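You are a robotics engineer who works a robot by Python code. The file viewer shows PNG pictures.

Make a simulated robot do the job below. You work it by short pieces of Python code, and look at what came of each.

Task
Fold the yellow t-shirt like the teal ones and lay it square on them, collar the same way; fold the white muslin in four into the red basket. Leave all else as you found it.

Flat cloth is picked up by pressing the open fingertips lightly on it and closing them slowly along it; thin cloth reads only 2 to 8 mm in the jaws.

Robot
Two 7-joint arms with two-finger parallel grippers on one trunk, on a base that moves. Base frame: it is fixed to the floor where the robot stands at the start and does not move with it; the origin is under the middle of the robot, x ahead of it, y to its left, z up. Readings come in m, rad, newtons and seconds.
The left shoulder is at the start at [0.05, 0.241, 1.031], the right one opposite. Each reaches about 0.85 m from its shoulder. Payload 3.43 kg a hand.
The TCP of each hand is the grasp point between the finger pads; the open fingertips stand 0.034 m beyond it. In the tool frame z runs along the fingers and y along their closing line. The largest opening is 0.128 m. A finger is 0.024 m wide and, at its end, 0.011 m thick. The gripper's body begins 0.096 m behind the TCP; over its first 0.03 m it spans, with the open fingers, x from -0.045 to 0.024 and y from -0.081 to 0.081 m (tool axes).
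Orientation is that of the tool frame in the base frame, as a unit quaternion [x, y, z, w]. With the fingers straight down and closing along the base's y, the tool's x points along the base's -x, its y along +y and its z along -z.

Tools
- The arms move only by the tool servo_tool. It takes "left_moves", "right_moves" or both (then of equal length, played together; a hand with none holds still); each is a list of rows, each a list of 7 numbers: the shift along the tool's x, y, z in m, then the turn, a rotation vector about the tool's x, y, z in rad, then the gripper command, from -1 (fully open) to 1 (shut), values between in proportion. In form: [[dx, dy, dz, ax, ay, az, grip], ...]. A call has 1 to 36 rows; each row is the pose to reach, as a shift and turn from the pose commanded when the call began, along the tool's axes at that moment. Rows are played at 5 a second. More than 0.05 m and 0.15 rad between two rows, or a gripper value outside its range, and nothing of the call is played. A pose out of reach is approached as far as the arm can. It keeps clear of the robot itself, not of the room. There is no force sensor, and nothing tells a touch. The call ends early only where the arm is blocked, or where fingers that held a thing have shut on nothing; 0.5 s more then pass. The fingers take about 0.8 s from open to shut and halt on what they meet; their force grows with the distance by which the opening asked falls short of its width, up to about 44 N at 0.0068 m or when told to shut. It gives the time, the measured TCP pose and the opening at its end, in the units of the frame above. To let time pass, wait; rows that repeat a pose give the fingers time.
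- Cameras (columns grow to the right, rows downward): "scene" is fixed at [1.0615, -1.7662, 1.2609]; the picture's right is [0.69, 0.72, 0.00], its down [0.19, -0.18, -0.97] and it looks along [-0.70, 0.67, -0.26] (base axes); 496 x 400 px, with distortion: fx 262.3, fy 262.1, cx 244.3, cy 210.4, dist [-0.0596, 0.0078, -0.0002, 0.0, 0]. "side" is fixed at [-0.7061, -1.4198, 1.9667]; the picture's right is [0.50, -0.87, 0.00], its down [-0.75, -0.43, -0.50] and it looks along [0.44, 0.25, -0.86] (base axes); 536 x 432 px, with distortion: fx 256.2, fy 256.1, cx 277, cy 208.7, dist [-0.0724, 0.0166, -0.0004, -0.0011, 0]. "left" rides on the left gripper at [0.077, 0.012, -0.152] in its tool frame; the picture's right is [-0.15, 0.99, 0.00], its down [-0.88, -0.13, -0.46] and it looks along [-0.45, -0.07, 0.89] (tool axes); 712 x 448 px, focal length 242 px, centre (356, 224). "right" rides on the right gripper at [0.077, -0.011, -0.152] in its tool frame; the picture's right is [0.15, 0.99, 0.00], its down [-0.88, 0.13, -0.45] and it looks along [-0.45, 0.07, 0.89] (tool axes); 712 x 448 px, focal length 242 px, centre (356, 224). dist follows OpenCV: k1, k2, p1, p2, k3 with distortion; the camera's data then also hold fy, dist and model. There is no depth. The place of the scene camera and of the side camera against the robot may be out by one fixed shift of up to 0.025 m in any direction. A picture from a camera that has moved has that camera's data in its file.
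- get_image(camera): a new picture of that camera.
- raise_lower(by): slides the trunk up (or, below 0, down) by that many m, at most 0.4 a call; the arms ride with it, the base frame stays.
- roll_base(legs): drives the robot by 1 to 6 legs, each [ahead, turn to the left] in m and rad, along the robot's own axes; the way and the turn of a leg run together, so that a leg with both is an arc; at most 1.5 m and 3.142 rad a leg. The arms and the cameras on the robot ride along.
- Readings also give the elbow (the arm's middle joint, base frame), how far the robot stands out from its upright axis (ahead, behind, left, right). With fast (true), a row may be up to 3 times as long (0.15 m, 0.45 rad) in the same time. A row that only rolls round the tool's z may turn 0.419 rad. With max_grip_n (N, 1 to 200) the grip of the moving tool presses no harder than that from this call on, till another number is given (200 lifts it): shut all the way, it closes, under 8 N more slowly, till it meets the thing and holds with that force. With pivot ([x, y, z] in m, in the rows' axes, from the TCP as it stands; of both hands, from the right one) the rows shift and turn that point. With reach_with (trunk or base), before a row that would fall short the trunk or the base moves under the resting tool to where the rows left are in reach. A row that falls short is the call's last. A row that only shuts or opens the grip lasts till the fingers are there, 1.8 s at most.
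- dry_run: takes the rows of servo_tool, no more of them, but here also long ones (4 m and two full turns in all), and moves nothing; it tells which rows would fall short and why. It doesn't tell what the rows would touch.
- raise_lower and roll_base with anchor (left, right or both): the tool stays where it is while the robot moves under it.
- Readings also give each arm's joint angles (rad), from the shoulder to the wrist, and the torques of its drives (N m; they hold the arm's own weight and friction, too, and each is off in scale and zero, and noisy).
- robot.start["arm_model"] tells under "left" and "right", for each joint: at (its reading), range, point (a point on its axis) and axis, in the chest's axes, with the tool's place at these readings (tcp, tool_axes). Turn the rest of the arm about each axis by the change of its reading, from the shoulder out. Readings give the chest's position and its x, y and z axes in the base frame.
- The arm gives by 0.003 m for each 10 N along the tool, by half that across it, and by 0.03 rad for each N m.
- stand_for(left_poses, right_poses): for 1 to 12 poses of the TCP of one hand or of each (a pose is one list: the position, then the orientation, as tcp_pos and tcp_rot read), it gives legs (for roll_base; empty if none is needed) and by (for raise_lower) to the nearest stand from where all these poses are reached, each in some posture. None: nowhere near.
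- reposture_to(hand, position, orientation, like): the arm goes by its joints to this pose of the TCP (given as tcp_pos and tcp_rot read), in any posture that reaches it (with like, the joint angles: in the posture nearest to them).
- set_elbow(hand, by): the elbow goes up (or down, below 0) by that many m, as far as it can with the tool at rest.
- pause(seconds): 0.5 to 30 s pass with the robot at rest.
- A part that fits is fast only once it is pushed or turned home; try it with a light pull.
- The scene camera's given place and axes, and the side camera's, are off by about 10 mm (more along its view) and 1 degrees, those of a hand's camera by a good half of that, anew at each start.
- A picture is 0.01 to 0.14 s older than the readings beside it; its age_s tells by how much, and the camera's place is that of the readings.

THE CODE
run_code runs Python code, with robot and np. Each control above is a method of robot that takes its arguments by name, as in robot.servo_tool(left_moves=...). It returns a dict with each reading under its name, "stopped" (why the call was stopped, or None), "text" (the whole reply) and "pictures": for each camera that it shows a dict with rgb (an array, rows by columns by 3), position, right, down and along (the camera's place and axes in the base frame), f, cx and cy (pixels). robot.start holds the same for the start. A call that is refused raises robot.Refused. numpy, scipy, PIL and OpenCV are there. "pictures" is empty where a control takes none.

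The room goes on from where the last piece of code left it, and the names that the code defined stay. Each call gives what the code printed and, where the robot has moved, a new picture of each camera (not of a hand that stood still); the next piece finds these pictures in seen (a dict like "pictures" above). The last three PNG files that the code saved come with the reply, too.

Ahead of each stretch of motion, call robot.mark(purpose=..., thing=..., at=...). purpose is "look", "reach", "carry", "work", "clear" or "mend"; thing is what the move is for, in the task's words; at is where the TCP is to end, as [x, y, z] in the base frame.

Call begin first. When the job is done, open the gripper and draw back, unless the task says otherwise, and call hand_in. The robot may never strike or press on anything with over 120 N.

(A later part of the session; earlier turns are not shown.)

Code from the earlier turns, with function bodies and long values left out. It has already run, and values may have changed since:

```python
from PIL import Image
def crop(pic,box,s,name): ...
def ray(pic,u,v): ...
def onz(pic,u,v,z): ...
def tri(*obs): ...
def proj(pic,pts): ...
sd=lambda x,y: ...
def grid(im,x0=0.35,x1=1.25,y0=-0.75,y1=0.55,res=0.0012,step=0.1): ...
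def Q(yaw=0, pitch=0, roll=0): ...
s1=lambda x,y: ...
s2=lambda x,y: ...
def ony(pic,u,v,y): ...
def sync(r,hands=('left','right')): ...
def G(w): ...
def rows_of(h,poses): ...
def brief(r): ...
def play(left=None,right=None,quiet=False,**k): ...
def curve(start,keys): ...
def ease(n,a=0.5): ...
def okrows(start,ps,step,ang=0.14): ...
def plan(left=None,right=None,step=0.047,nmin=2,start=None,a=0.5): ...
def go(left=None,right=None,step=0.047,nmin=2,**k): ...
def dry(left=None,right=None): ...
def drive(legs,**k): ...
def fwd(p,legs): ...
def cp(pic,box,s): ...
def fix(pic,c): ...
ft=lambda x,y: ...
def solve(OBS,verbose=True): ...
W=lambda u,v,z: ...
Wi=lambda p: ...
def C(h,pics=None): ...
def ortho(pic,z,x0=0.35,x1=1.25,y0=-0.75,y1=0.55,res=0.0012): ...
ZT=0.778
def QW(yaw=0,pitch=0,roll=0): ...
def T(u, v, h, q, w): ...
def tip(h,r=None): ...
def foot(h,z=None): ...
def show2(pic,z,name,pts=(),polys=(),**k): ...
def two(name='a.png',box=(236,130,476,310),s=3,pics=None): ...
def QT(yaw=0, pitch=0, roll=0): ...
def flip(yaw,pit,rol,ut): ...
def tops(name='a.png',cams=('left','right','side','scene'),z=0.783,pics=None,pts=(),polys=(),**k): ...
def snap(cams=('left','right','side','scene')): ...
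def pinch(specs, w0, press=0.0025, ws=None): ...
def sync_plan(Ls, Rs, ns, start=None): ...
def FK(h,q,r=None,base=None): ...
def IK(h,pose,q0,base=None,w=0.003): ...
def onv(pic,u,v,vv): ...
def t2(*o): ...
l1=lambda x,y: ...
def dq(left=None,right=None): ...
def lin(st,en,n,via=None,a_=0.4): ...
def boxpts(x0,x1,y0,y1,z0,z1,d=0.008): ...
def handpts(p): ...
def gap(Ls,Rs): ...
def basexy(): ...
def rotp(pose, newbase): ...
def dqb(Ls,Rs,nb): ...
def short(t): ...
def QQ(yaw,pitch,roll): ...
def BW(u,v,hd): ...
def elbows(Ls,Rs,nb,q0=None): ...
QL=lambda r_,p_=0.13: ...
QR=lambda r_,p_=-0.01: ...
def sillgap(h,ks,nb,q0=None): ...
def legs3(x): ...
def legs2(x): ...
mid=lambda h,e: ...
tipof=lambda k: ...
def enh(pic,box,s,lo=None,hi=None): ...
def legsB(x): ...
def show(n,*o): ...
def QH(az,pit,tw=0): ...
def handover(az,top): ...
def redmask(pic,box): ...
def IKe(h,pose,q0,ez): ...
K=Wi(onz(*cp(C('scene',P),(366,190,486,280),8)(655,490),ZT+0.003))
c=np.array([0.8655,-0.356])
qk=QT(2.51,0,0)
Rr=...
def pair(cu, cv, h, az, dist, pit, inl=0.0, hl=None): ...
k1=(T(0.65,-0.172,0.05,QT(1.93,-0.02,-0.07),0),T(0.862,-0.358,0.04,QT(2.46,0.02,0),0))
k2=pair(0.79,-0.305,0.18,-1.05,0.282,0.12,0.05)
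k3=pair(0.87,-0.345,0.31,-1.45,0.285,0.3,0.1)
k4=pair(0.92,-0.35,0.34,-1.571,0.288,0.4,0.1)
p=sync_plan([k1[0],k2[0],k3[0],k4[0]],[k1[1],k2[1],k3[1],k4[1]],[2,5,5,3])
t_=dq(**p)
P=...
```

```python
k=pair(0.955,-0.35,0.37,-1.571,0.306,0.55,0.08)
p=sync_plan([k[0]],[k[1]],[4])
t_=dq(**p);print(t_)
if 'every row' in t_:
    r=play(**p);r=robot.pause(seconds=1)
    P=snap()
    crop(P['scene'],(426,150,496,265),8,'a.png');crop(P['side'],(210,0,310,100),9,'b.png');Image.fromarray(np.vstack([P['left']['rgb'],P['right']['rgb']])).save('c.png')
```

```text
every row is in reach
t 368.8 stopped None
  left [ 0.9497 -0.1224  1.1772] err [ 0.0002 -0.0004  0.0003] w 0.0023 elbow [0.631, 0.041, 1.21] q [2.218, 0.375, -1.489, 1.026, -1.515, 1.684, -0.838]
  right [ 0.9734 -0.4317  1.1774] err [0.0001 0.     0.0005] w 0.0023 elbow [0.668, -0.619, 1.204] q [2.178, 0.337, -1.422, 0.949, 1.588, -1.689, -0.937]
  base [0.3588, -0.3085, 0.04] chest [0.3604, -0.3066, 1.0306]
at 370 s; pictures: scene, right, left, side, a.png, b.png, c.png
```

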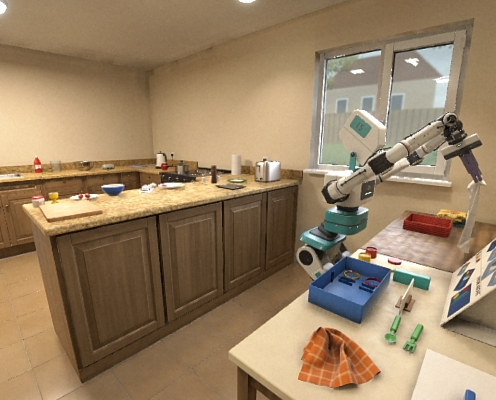

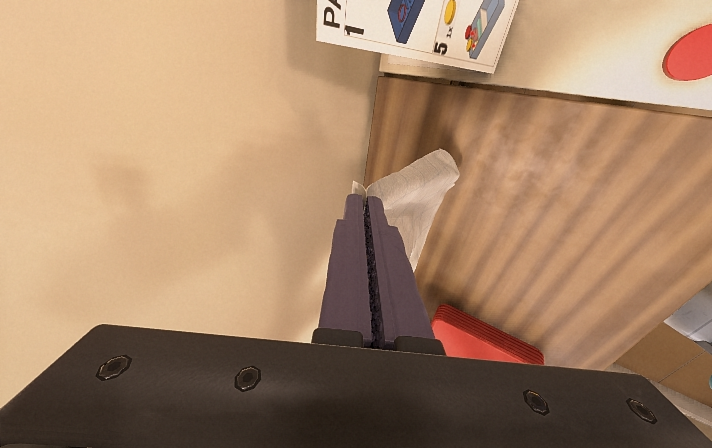

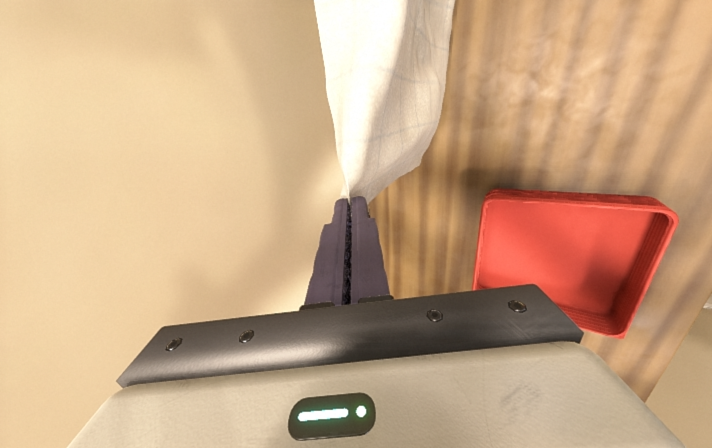

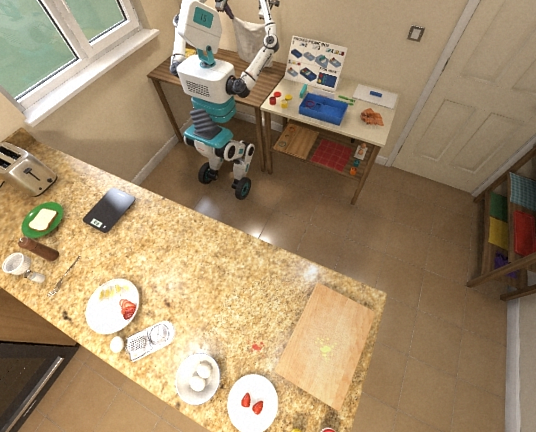

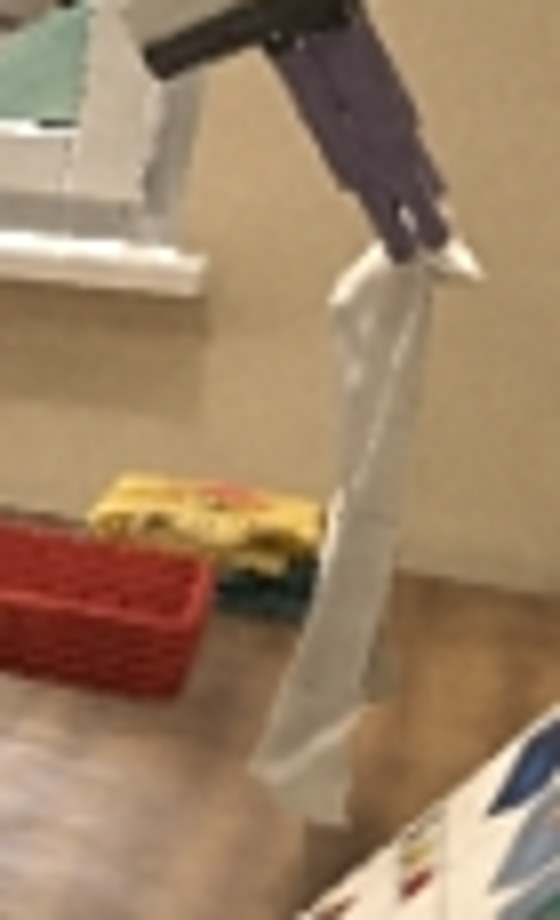

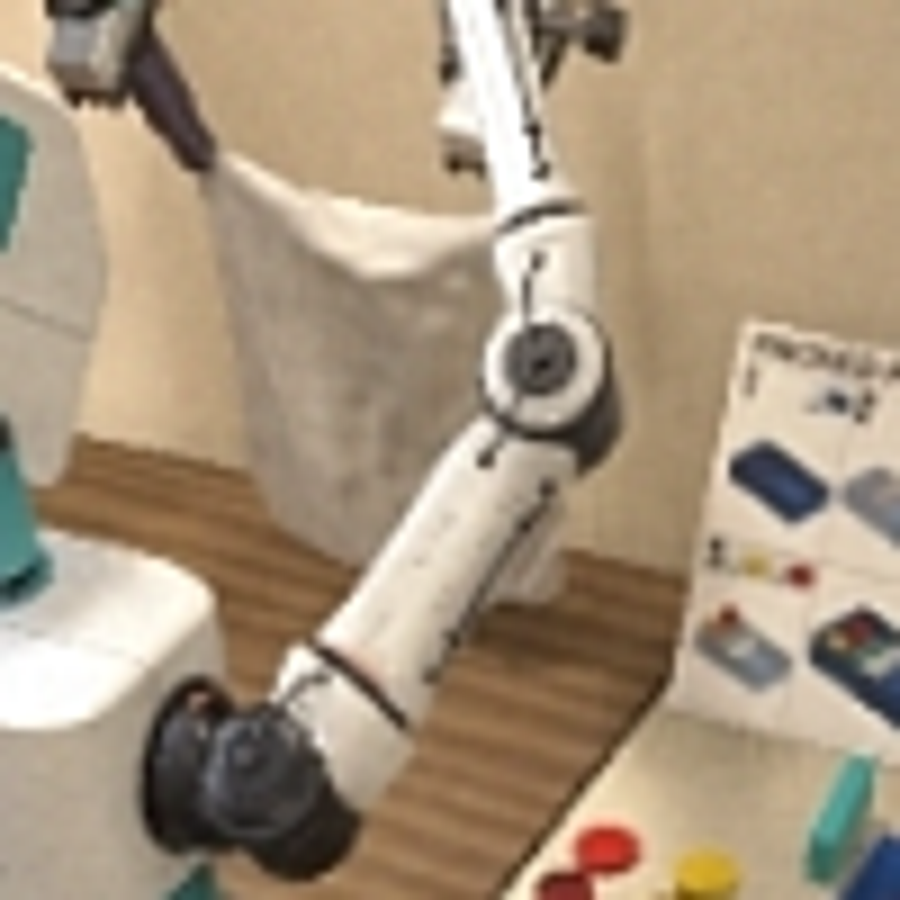

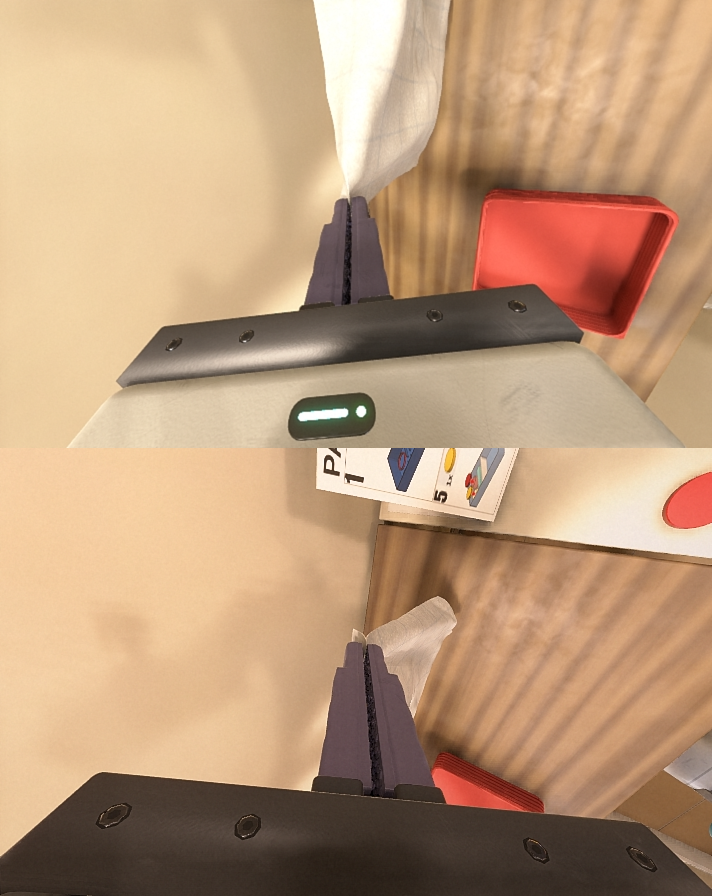

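```python
ks=[pair(0.935,-0.35,0.325,-1.571,0.31,0.5,0.06),pair(0.82,-0.35,0.21,-1.571,0.312,0.3,0.03),pair(0.70,-0.35,0.085,-1.571,0.312,0.08,0),pair(0.645,-0.35,0.035,-1.571,0.312,-0.02,0),pair(0.605,-0.35,0.02,-1.571,0.312,-0.1,0)]
p=sync_plan([k[0] for k in ks],[k[1] for k in ks],[2,5,5,2,2])
t_=dq(**p);print(t_)
if 'every row' in t_:
    robot.mark(purpose='work',thing='white muslin',at=list(map(float,W(0.605,-0.194,ZT+0.054))))
    r=play(**p)
    P=snap()
    tops('a.png',cams=('left','right','scene'),pics=P,z=ZT+0.003,x0=0.56,x1=1.0,y0=-0.6,y1=-0.1,res=0.001)
    crop(P['scene'],(366,200,486,280),9,'b.png')
```

```text
every row is in reach
t 374.1 stopped None
  left [ 0.6222 -0.1467  0.8319] err [ 0.0007 -0.0001  0.0001] w 0.0023 elbow [0.615, 0.154, 1.086] q [1.822, 0.799, -1.677, 2.393, -1.299, 1.491, 0.037]
  right [ 0.6458 -0.4588  0.8314] err [ 0.0003 -0.0011 -0.0004] w 0.0023 elbow [0.645, -0.757, 1.068] q [1.742, 0.853, -1.606, 2.37, 1.817, -1.564, -0.096]
  base [0.3588, -0.3085, 0.04] chest [0.3604, -0.3067, 1.0311]
at 374 s; pictures: scene, right, left, side, a.png, b.png
```

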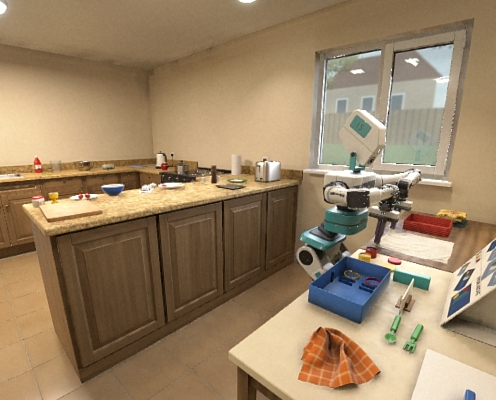

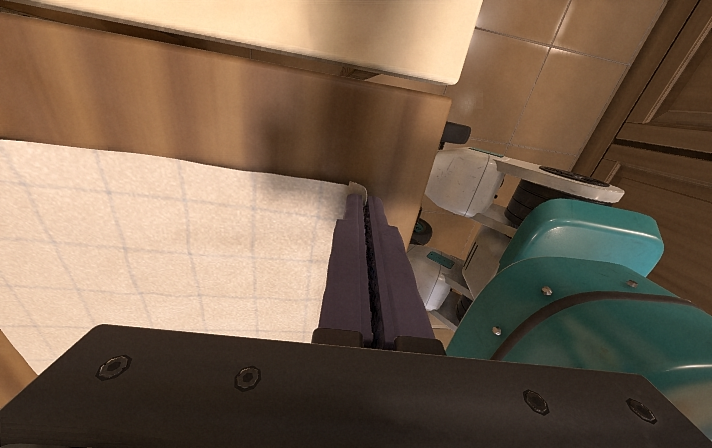

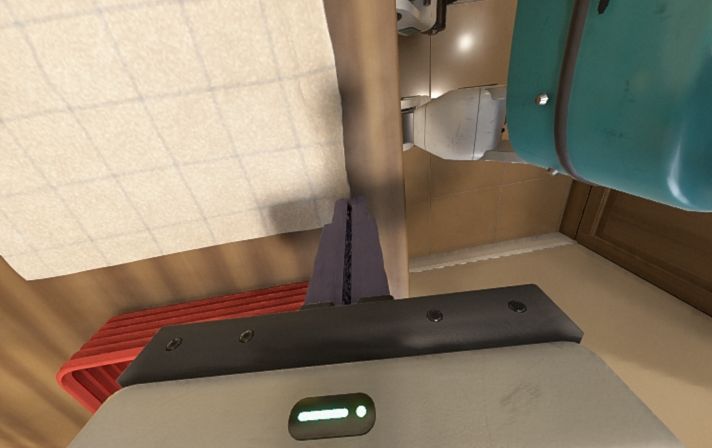

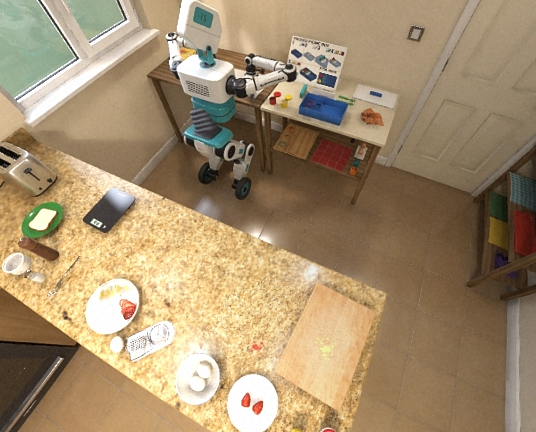

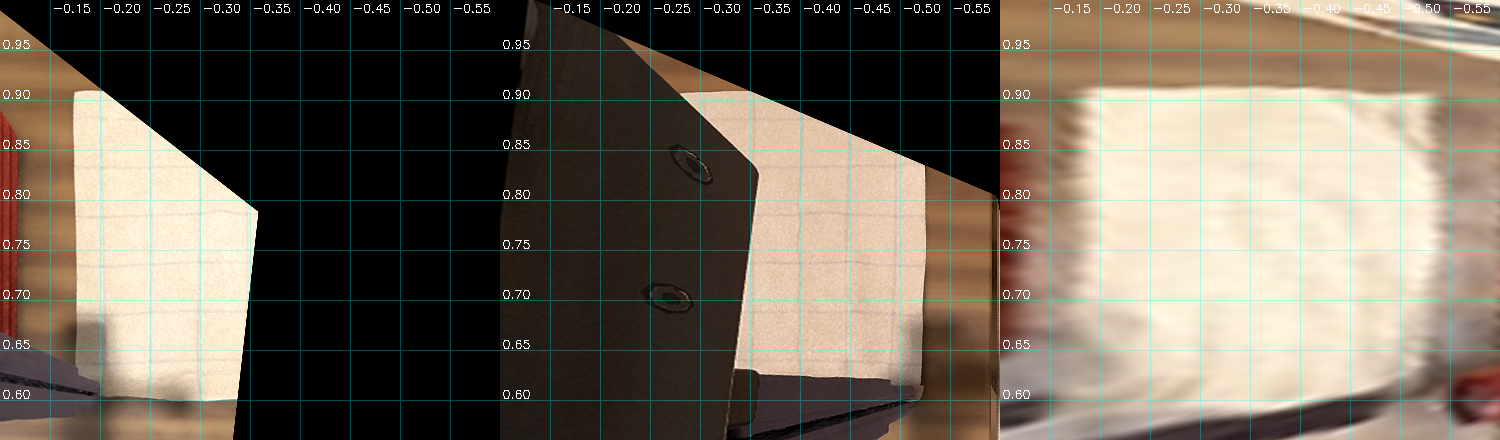

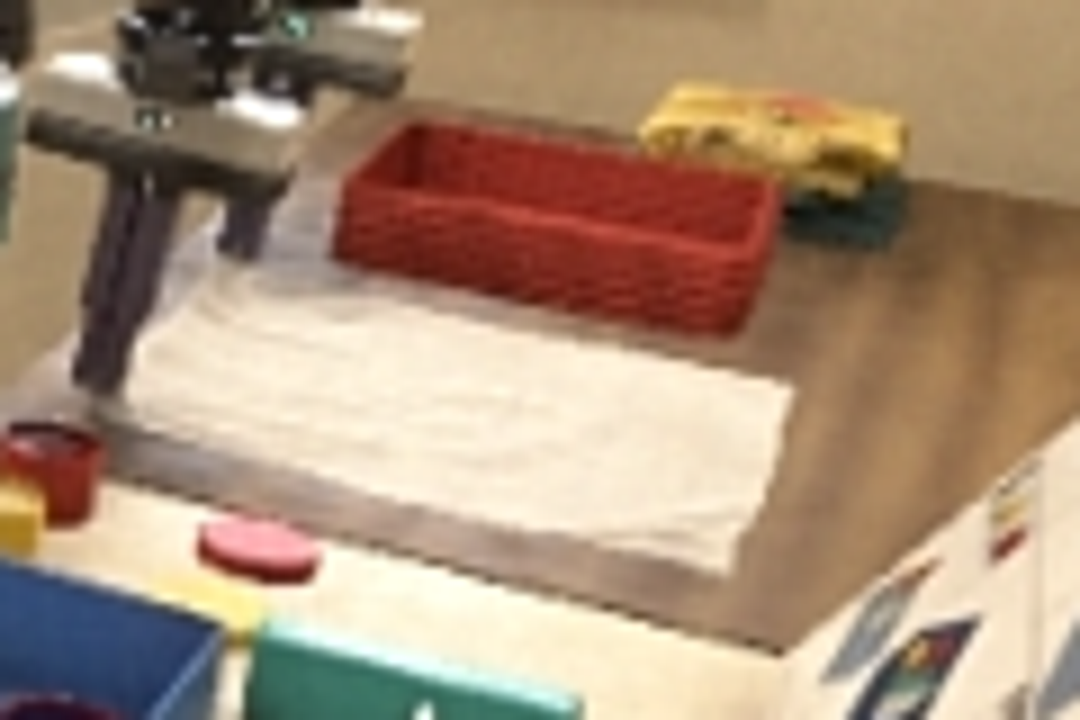

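```python
ks=[pair(0.64,-0.35,0.065,-1.571,0.312,-0.1,0),pair(0.73,-0.35,0.10,-1.571,0.312,-0.12,0),pair(0.815,-0.35,0.062,-1.571,0.312,-0.1,0),pair(0.858,-0.35,0.022,-1.571,0.312,-0.03,0)]
p=sync_plan([k[0] for k in ks],[k[1] for k in ks],[2,3,3,3])
t_=dq(**p);print(t_)
if 'every row' in t_:
    robot.mark(purpose='work',thing='white muslin',at=list(map(float,W(0.862,-0.194,ZT+0.04))))
    r=play(**p)
    P=snap()
    tops('a.png',cams=('left','right'),pics=P,z=ZT+0.003,x0=0.68,x1=0.96,y0=-0.58,y1=-0.12,res=0.0007)
    crop(P['scene'],(366,200,486,280),9,'b.png')
```

```text
every row is in reach
t 376.8 stopped None
  left [ 0.872  -0.1273  0.8341] err [0.0006 0.     0.0001] w 0.0023 elbow [0.6689, 0.088, 1.072] q [1.728, 0.532, -1.684, 1.442, -1.407, 1.574, -0.637]
  right [ 0.8961 -0.4395  0.8343] err [ 0.0007 -0.0011  0.0003] w 0.0023 elbow [0.705, -0.665, 1.063] q [1.691, 0.499, -1.634, 1.381, 1.696, -1.607, -0.731]
  base [0.3588, -0.3085, 0.04] chest [0.3604, -0.3066, 1.0305]
at 377 s; pictures: scene, right, left, side, a.png, b.png
```

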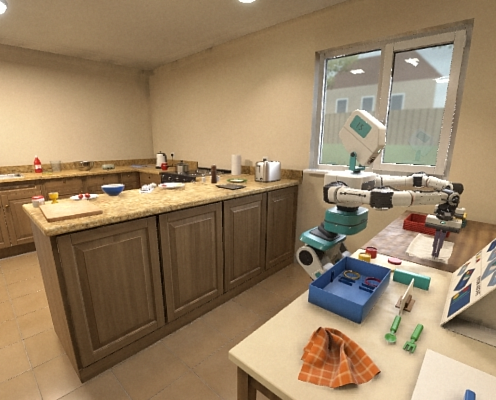

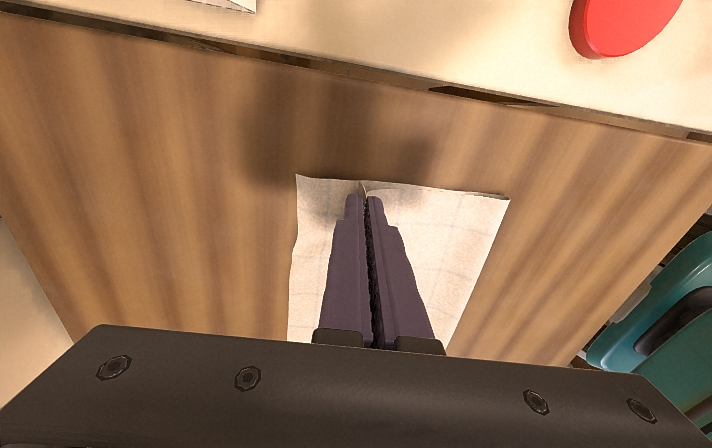

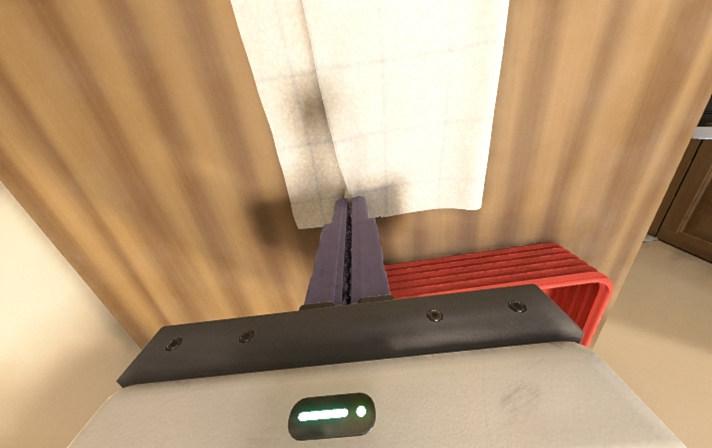

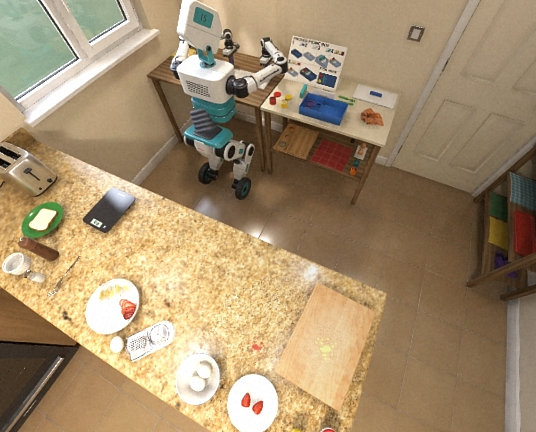

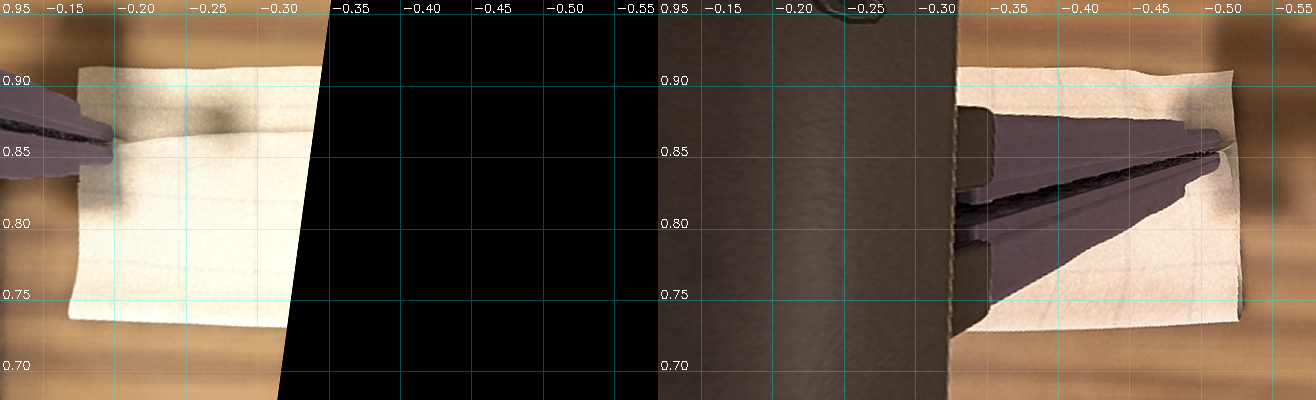

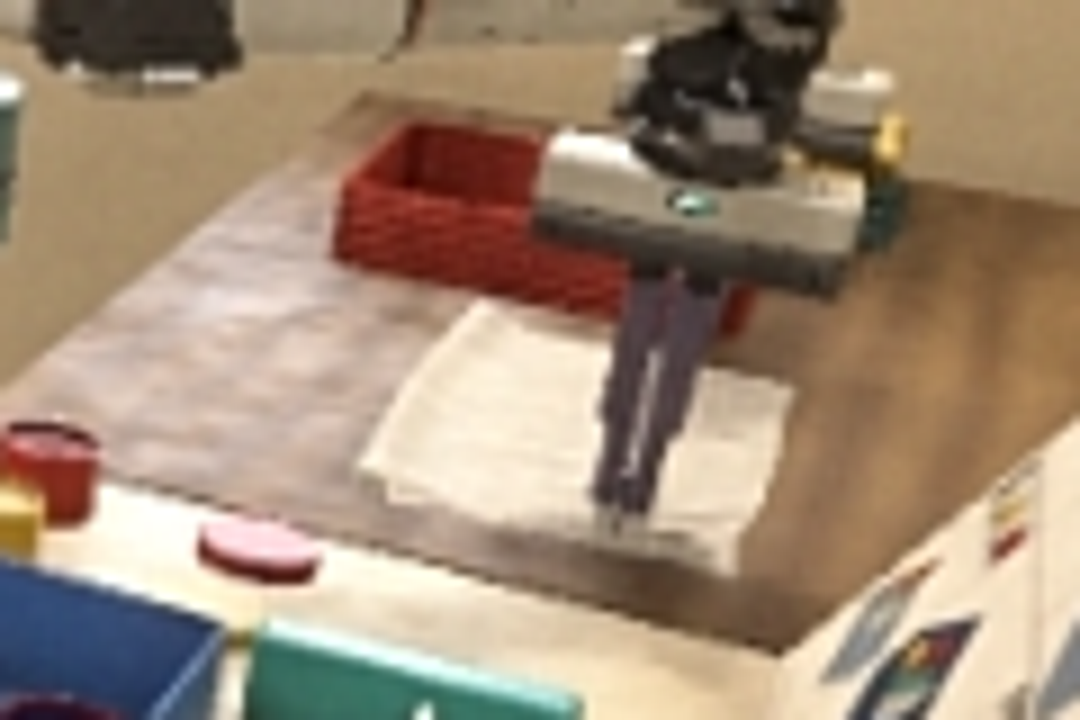

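```python
Image.fromarray(enh(P['left'],(220,0,420,240),5,120,255)).save('a.png');Image.fromarray(enh(P['right'],(280,160,420,350),6,100,240)).save('b.png');Image.fromarray(enh(P['scene'],(400,228,460,268),18,120,245)).save('c.png')
```

```text
at 377 s; pictures: a.png, b.png, c.png
```

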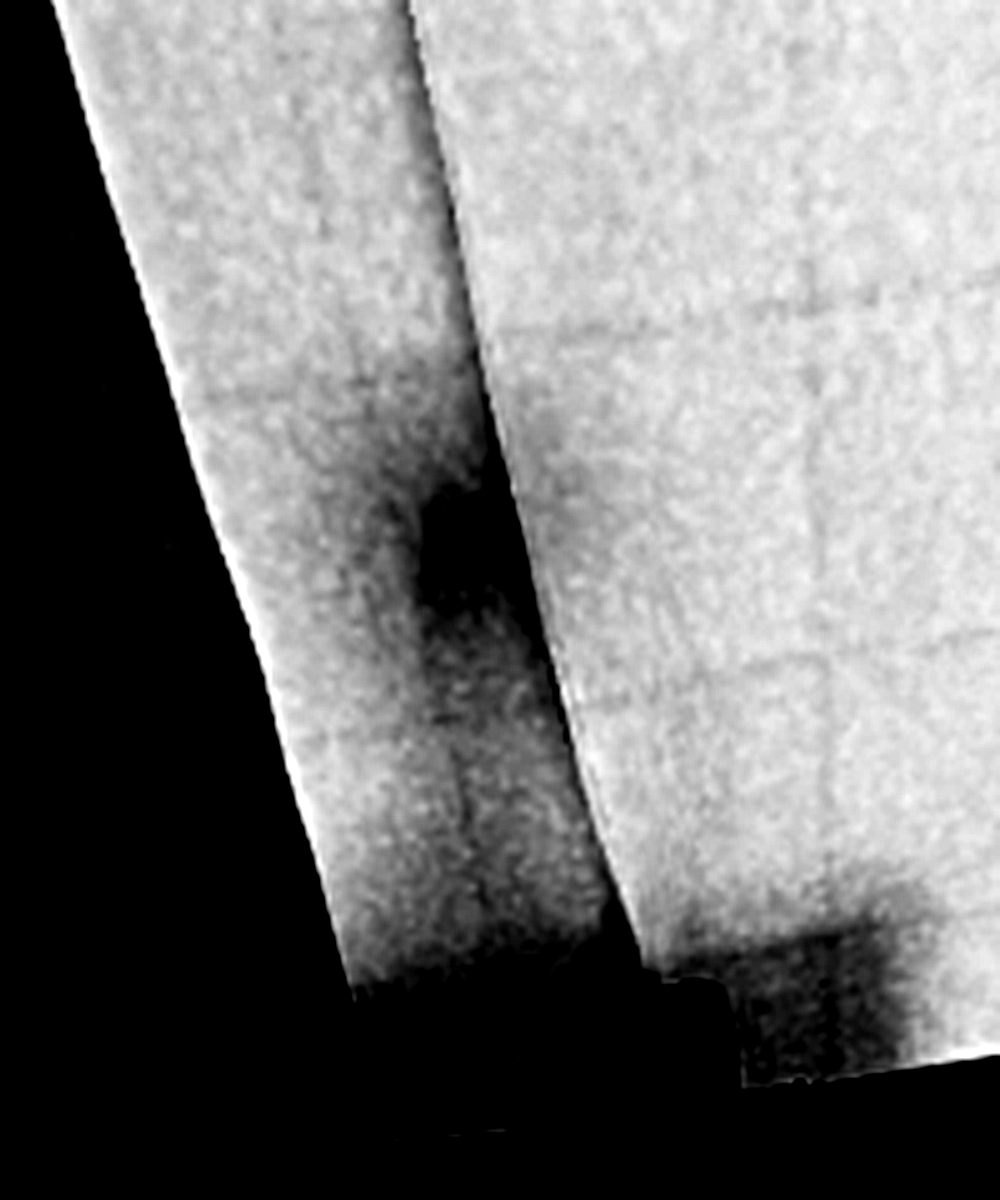

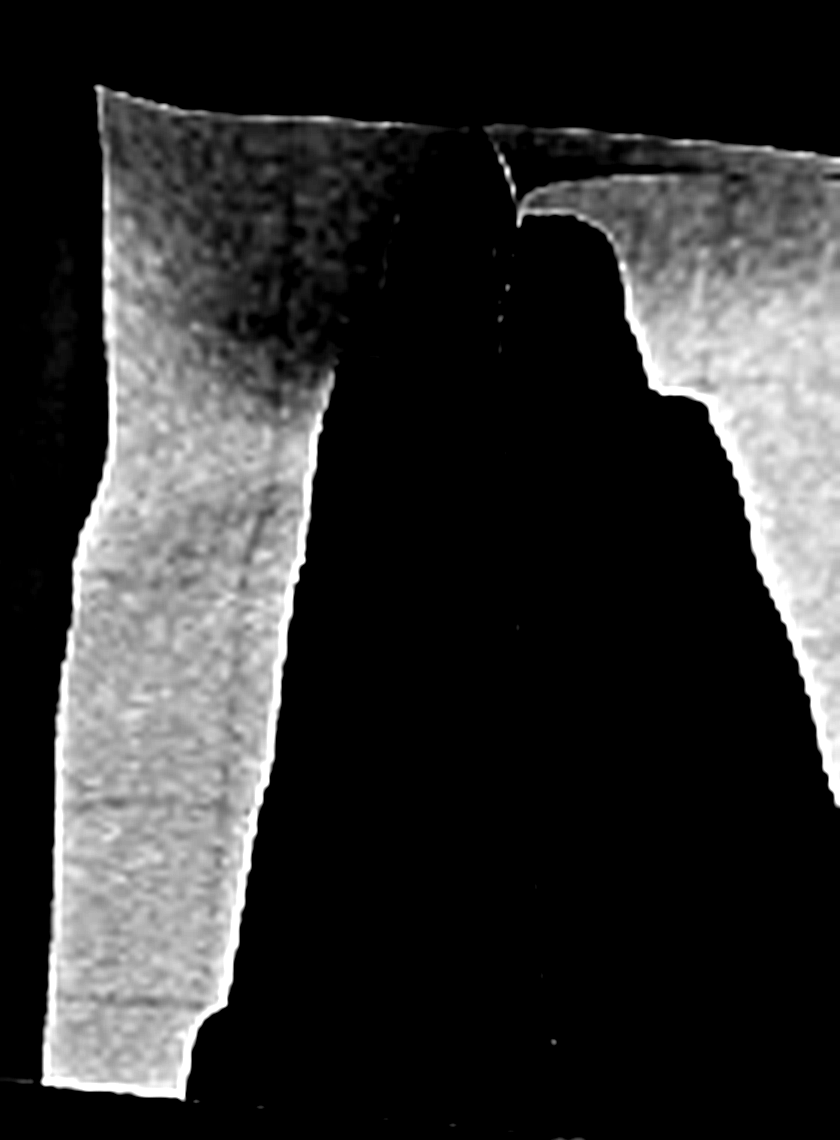

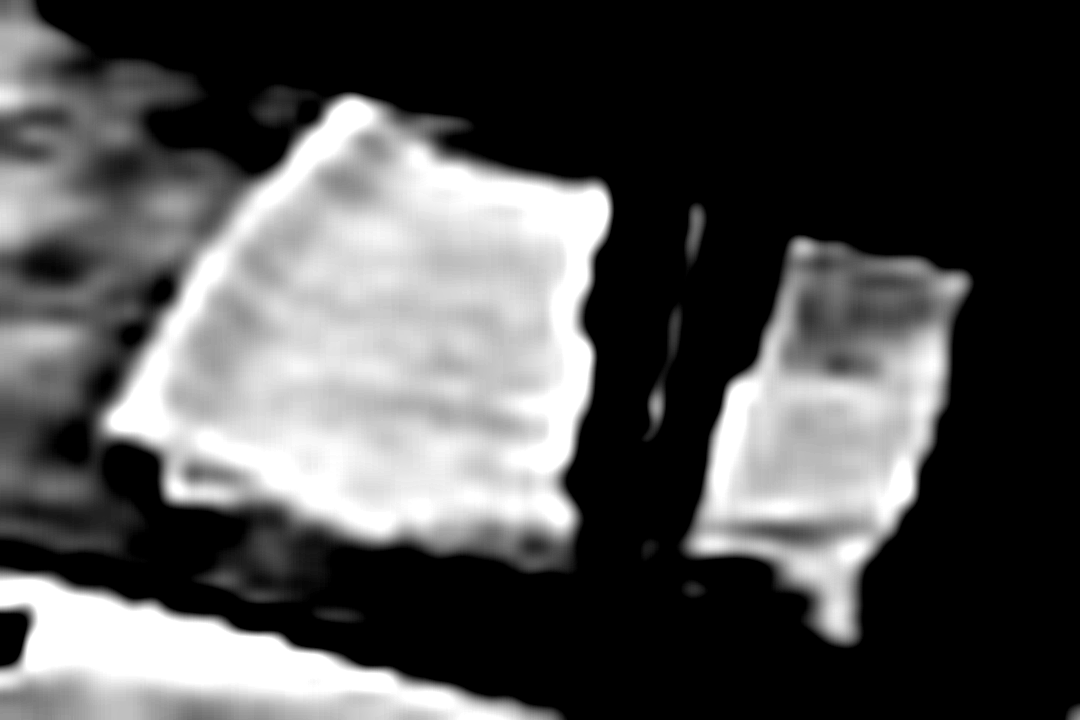

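```python
vl,vr=-0.1935,-0.5065
def two_(ul,ur,h,pit,w): return T(ul,vl,h,QT(1.57,pit,0),w),T(ur,vr,h,QT(1.57,pit,0),w)
ks=[two_(0.872,0.869,0.032,0.1,0),two_(0.886,0.882,0.033,0.22,0),two_(0.884,0.88,0.02,0.22,0),two_(0.874,0.869,0.01,0.1,0),two_(0.867,0.862,0.0028,0,0),two_(0.867,0.862,0.0028,0,0),
    two_(0.873,0.868,0.0028,0,0.014),two_(0.879,0.874,0.0028,0,0.026),two_(0.885,0.88,0.0028,0,0.038),two_(0.885,0.88,0.0028,0,0.038)]
L=[k[0] for k in ks];Rr=[k[1] for k in ks]
t_=dq(L,Rr);print(t_)
if 'every row' in t_:
    r=play(L,Rr);print(tip('left'),tip('right'))
    P=snap()
    tops('a.png',cams=('left','right'),pics=P,z=ZT+0.003,x0=0.68,x1=0.96,y0=-0.58,y1=-0.12,res=0.0007)
    Image.fromarray(enh(P['left'],(220,0,420,240),4,120,255)).save('b.png')
```

```text
every row is in reach
t 379.0 stopped None
  left [ 0.8972 -0.1246  0.8168] err [-0.0001  0.0002  0.002 ] w 0.0382 elbow [0.675, 0.077, 1.064] q [1.705, 0.494, -1.714, 1.347, -1.435, 1.52, -0.693]
  right [ 0.9164 -0.4379  0.8166] err [ 0.     -0.0006  0.0018] w 0.0382 elbow [0.71, -0.655, 1.056] q [1.669, 0.464, -1.658, 1.302, 1.669, -1.557, -0.778]
  base [0.3588, -0.3085, 0.04] chest [0.3598, -0.3067, 1.0294]
[ 0.885  -0.1933  0.0048] [ 0.8799 -0.5071  0.0046]
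at 379 s; pictures: scene, right, left, side, a.png, b.png
```

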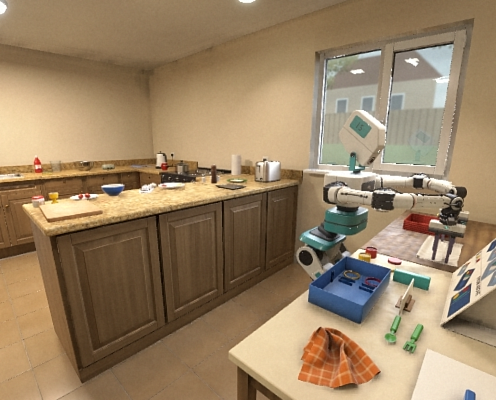

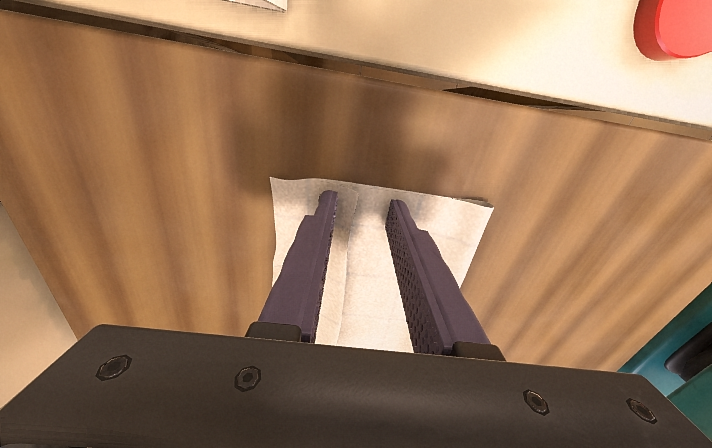

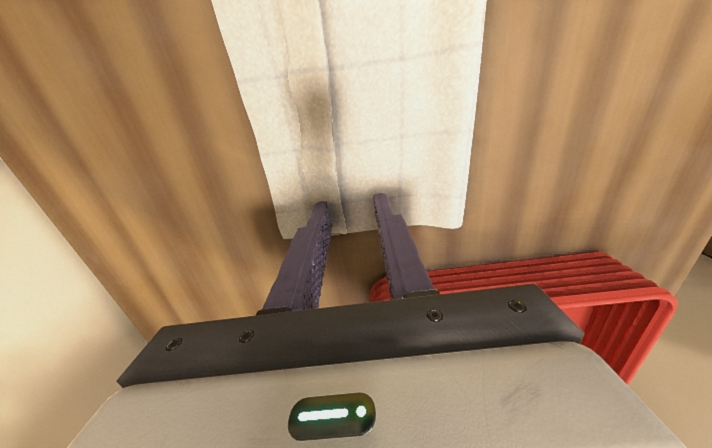

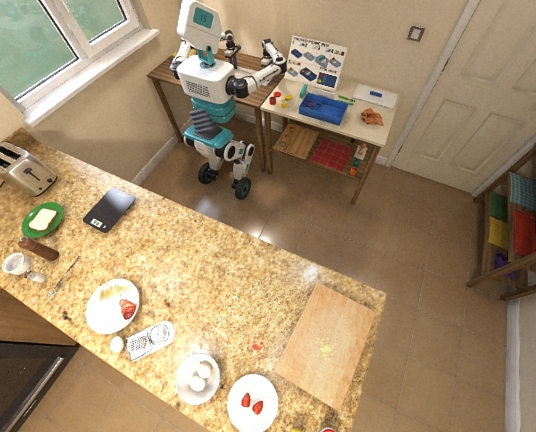

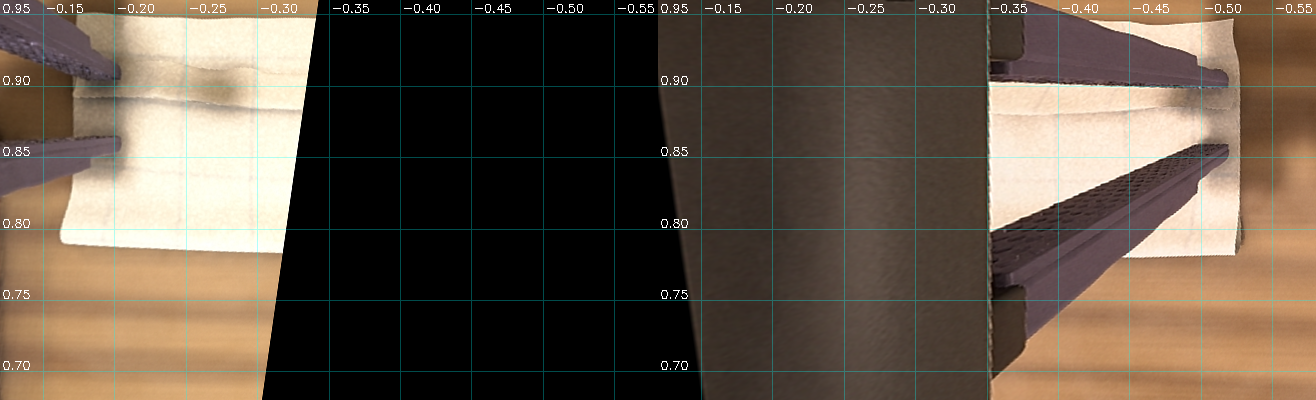

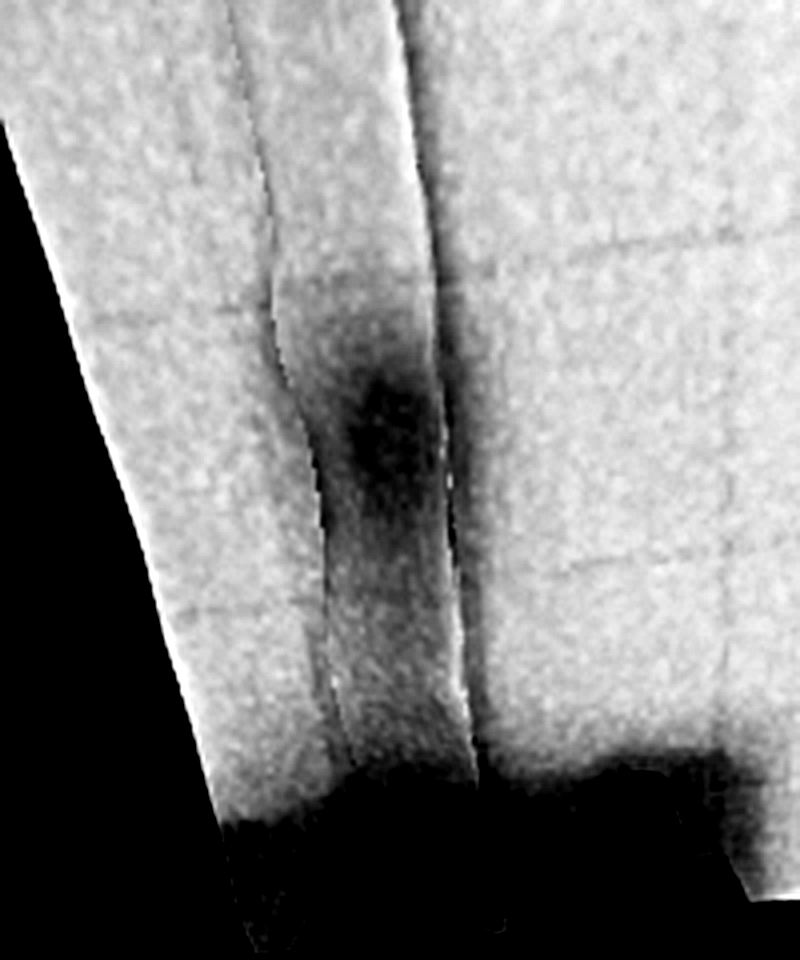

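```python
robot.mark(purpose='clear',thing='white muslin',at=list(map(float,W(0.885,-0.194,ZT+0.07))))
ks=[two_(0.885,0.88,0.008,0.12,0.038),two_(0.885,0.88,0.016,0.2,0.038),two_(0.885,0.88,0.04,0.15,0.038)]
r=play([k[0] for k in ks],[k[1] for k in ks])
P=snap()
tops('a.png',cams=('left','right'),pics=P,z=ZT+0.003,x0=0.74,x1=0.99,y0=-0.58,y1=-0.12,res=0.0007)
Image.fromarray(enh(P['left'],(220,0,480,260),4,120,255)).save('b.png');crop(P['scene'],(400,218,470,275),14,'c.png')
```

```text
t 380.0 stopped None
  left [ 0.8931 -0.1251  0.8517] err [0.0009 0.0001 0.0001] w 0.0384 elbow [0.66, 0.098, 1.084] q [1.784, 0.571, -1.702, 1.541, -1.518, 1.484, -0.569]
  right [ 0.9126 -0.4387  0.8519] err [ 0.0013 -0.001   0.0003] w 0.0382 elbow [0.696, -0.681, 1.076] q [1.751, 0.557, -1.656, 1.511, 1.602, -1.497, -0.656]
  base [0.3588, -0.3085, 0.04] chest [0.3606, -0.3066, 1.0291]
at 380 s; pictures: scene, right, left, side, a.png, b.png, c.png
```

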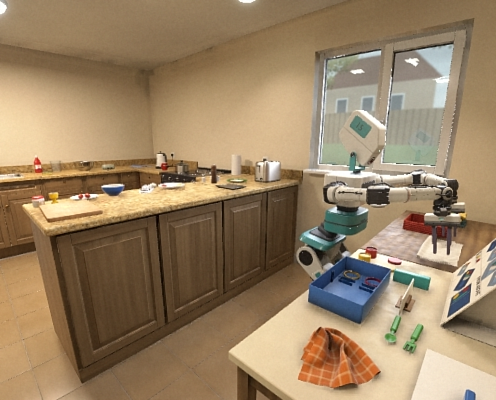

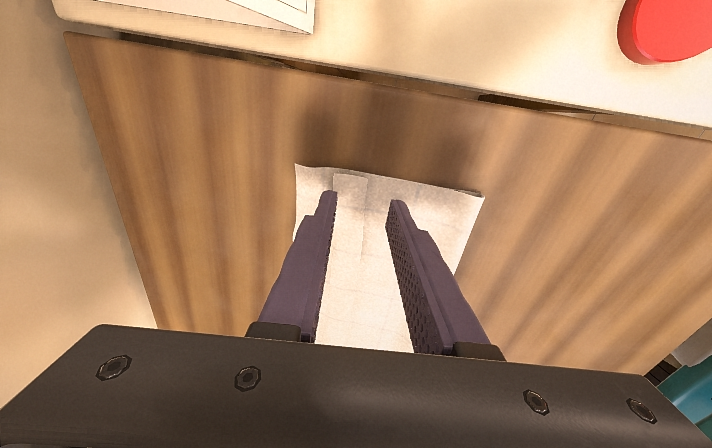

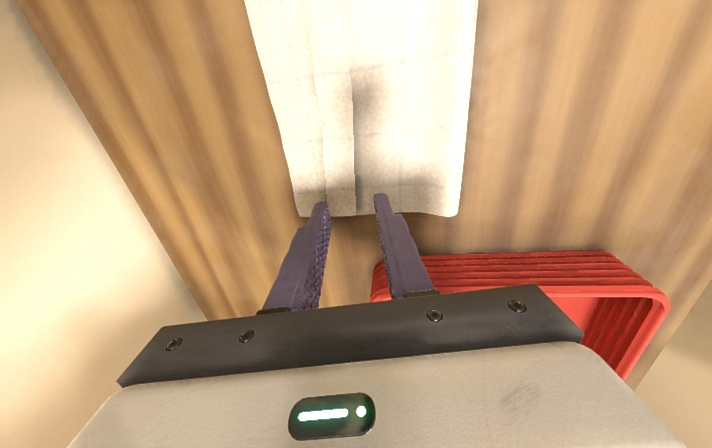

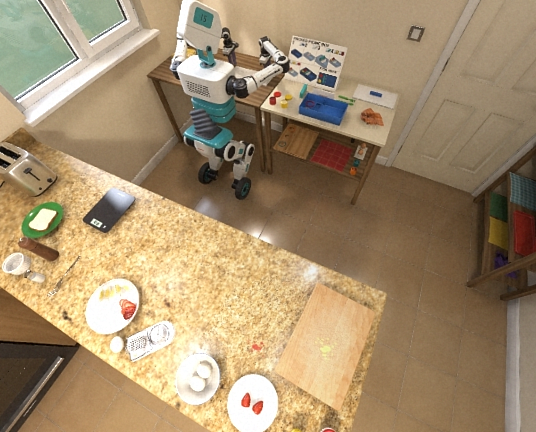

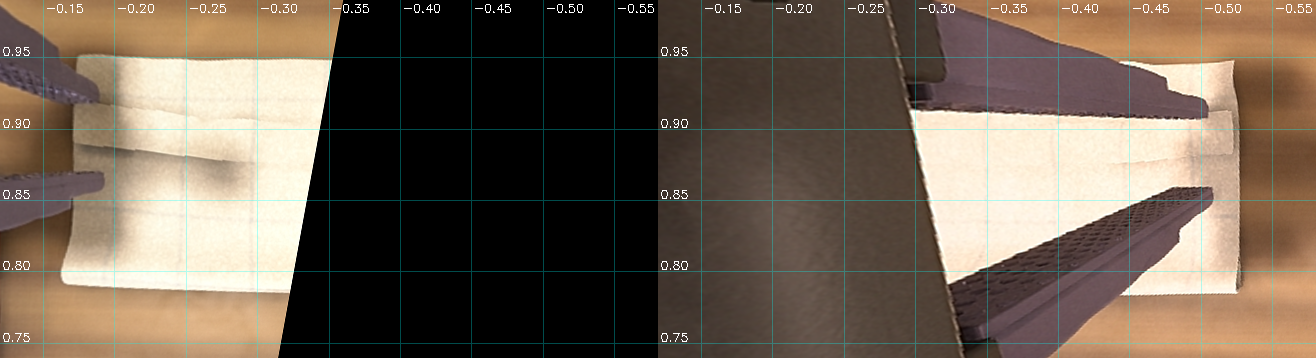

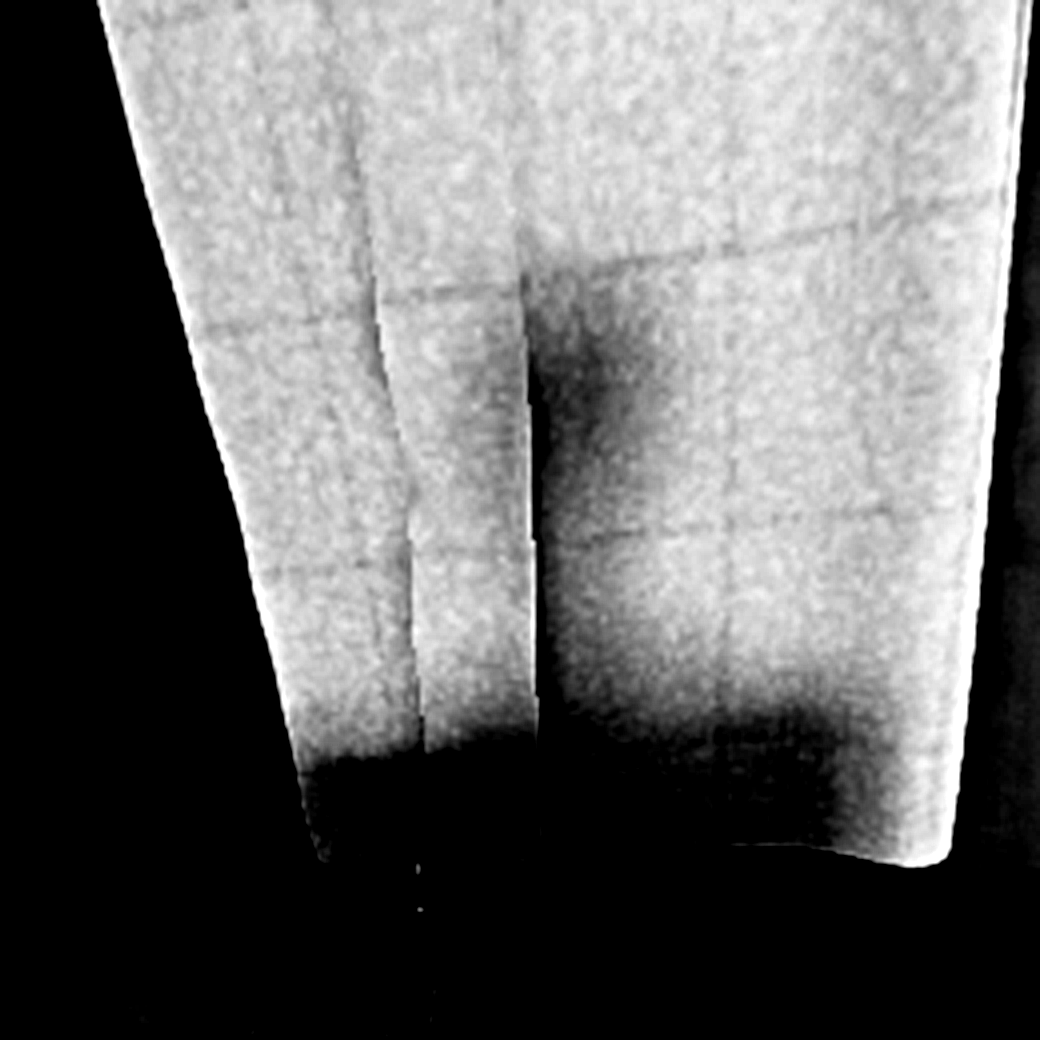

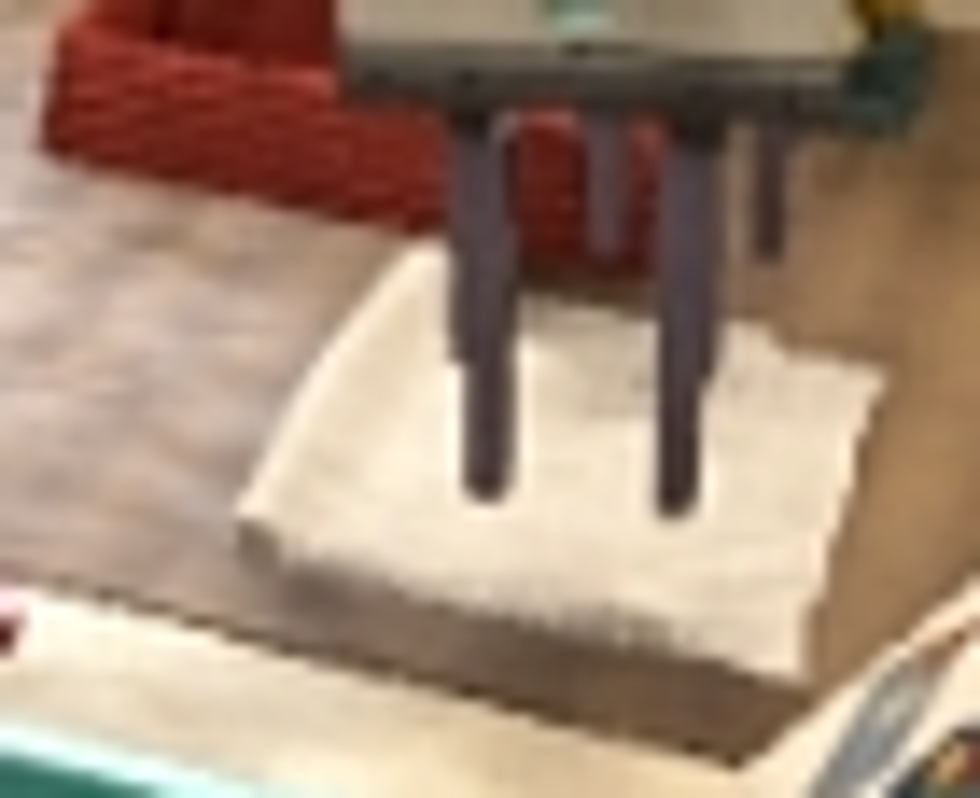

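```python
robot.mark(purpose='mend',thing='white muslin',at=list(map(float,W(0.905,-0.187,ZT+0.045))))
vl,vr=-0.188,-0.506
il,ir=0.869,0.864   # near fingers' faces
def cl(w,h,pit=0.0,s=0): return two_(il+s+max(w,0.002)/2,ir+s+max(w,0.002)/2,h,pit,w)
ks=[cl(0.054,0.025,0.07),cl(0.054,0.011,0.01),cl(0.054,0.0042,0.005),cl(0.054,0.0042,0.005)]+[cl(w,0.0042,0.005) for w in (0.043,0.032,0.022,0.012,0)]
L=[k[0] for k in ks];Rr=[k[1] for k in ks]
t_=dq(L,Rr);print(t_)
if 'every row' in t_:
    r=play(L,Rr);print(tip('left'),tip('right'))
    P=snap()
    tops('a.png',cams=('left','right'),pics=P,z=ZT+0.003,x0=0.74,x1=0.99,y0=-0.58,y1=-0.12,res=0.0007)
    Image.fromarray(np.hstack([enh(P['left'],(266,90,426,250),5,100,255),enh(P['right'],(286,140,446,300),5,70,240)])).save('b.png')
```

```text
every row is in reach
t 383.4 stopped None
  left [ 0.882  -0.1206  0.8172] err [ 0.0003 -0.0001  0.001 ] w 0.0072 elbow [0.668, 0.091, 1.068] q [1.716, 0.543, -1.721, 1.447, -1.447, 1.508, -0.642]
  right [ 0.9017 -0.4381  0.817 ] err [ 0.0005 -0.0001  0.0008] w 0.0053 elbow [0.706, -0.666, 1.058] q [1.67, 0.503, -1.656, 1.398, 1.655, -1.55, -0.716]
  base [0.3588, -0.3085, 0.04] chest [0.3603, -0.3066, 1.0316]
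[ 0.8704 -0.188   0.0052] [ 0.8655 -0.5064  0.005 ]
at 383 s; pictures: scene, right, left, side, a.png, b.png
```

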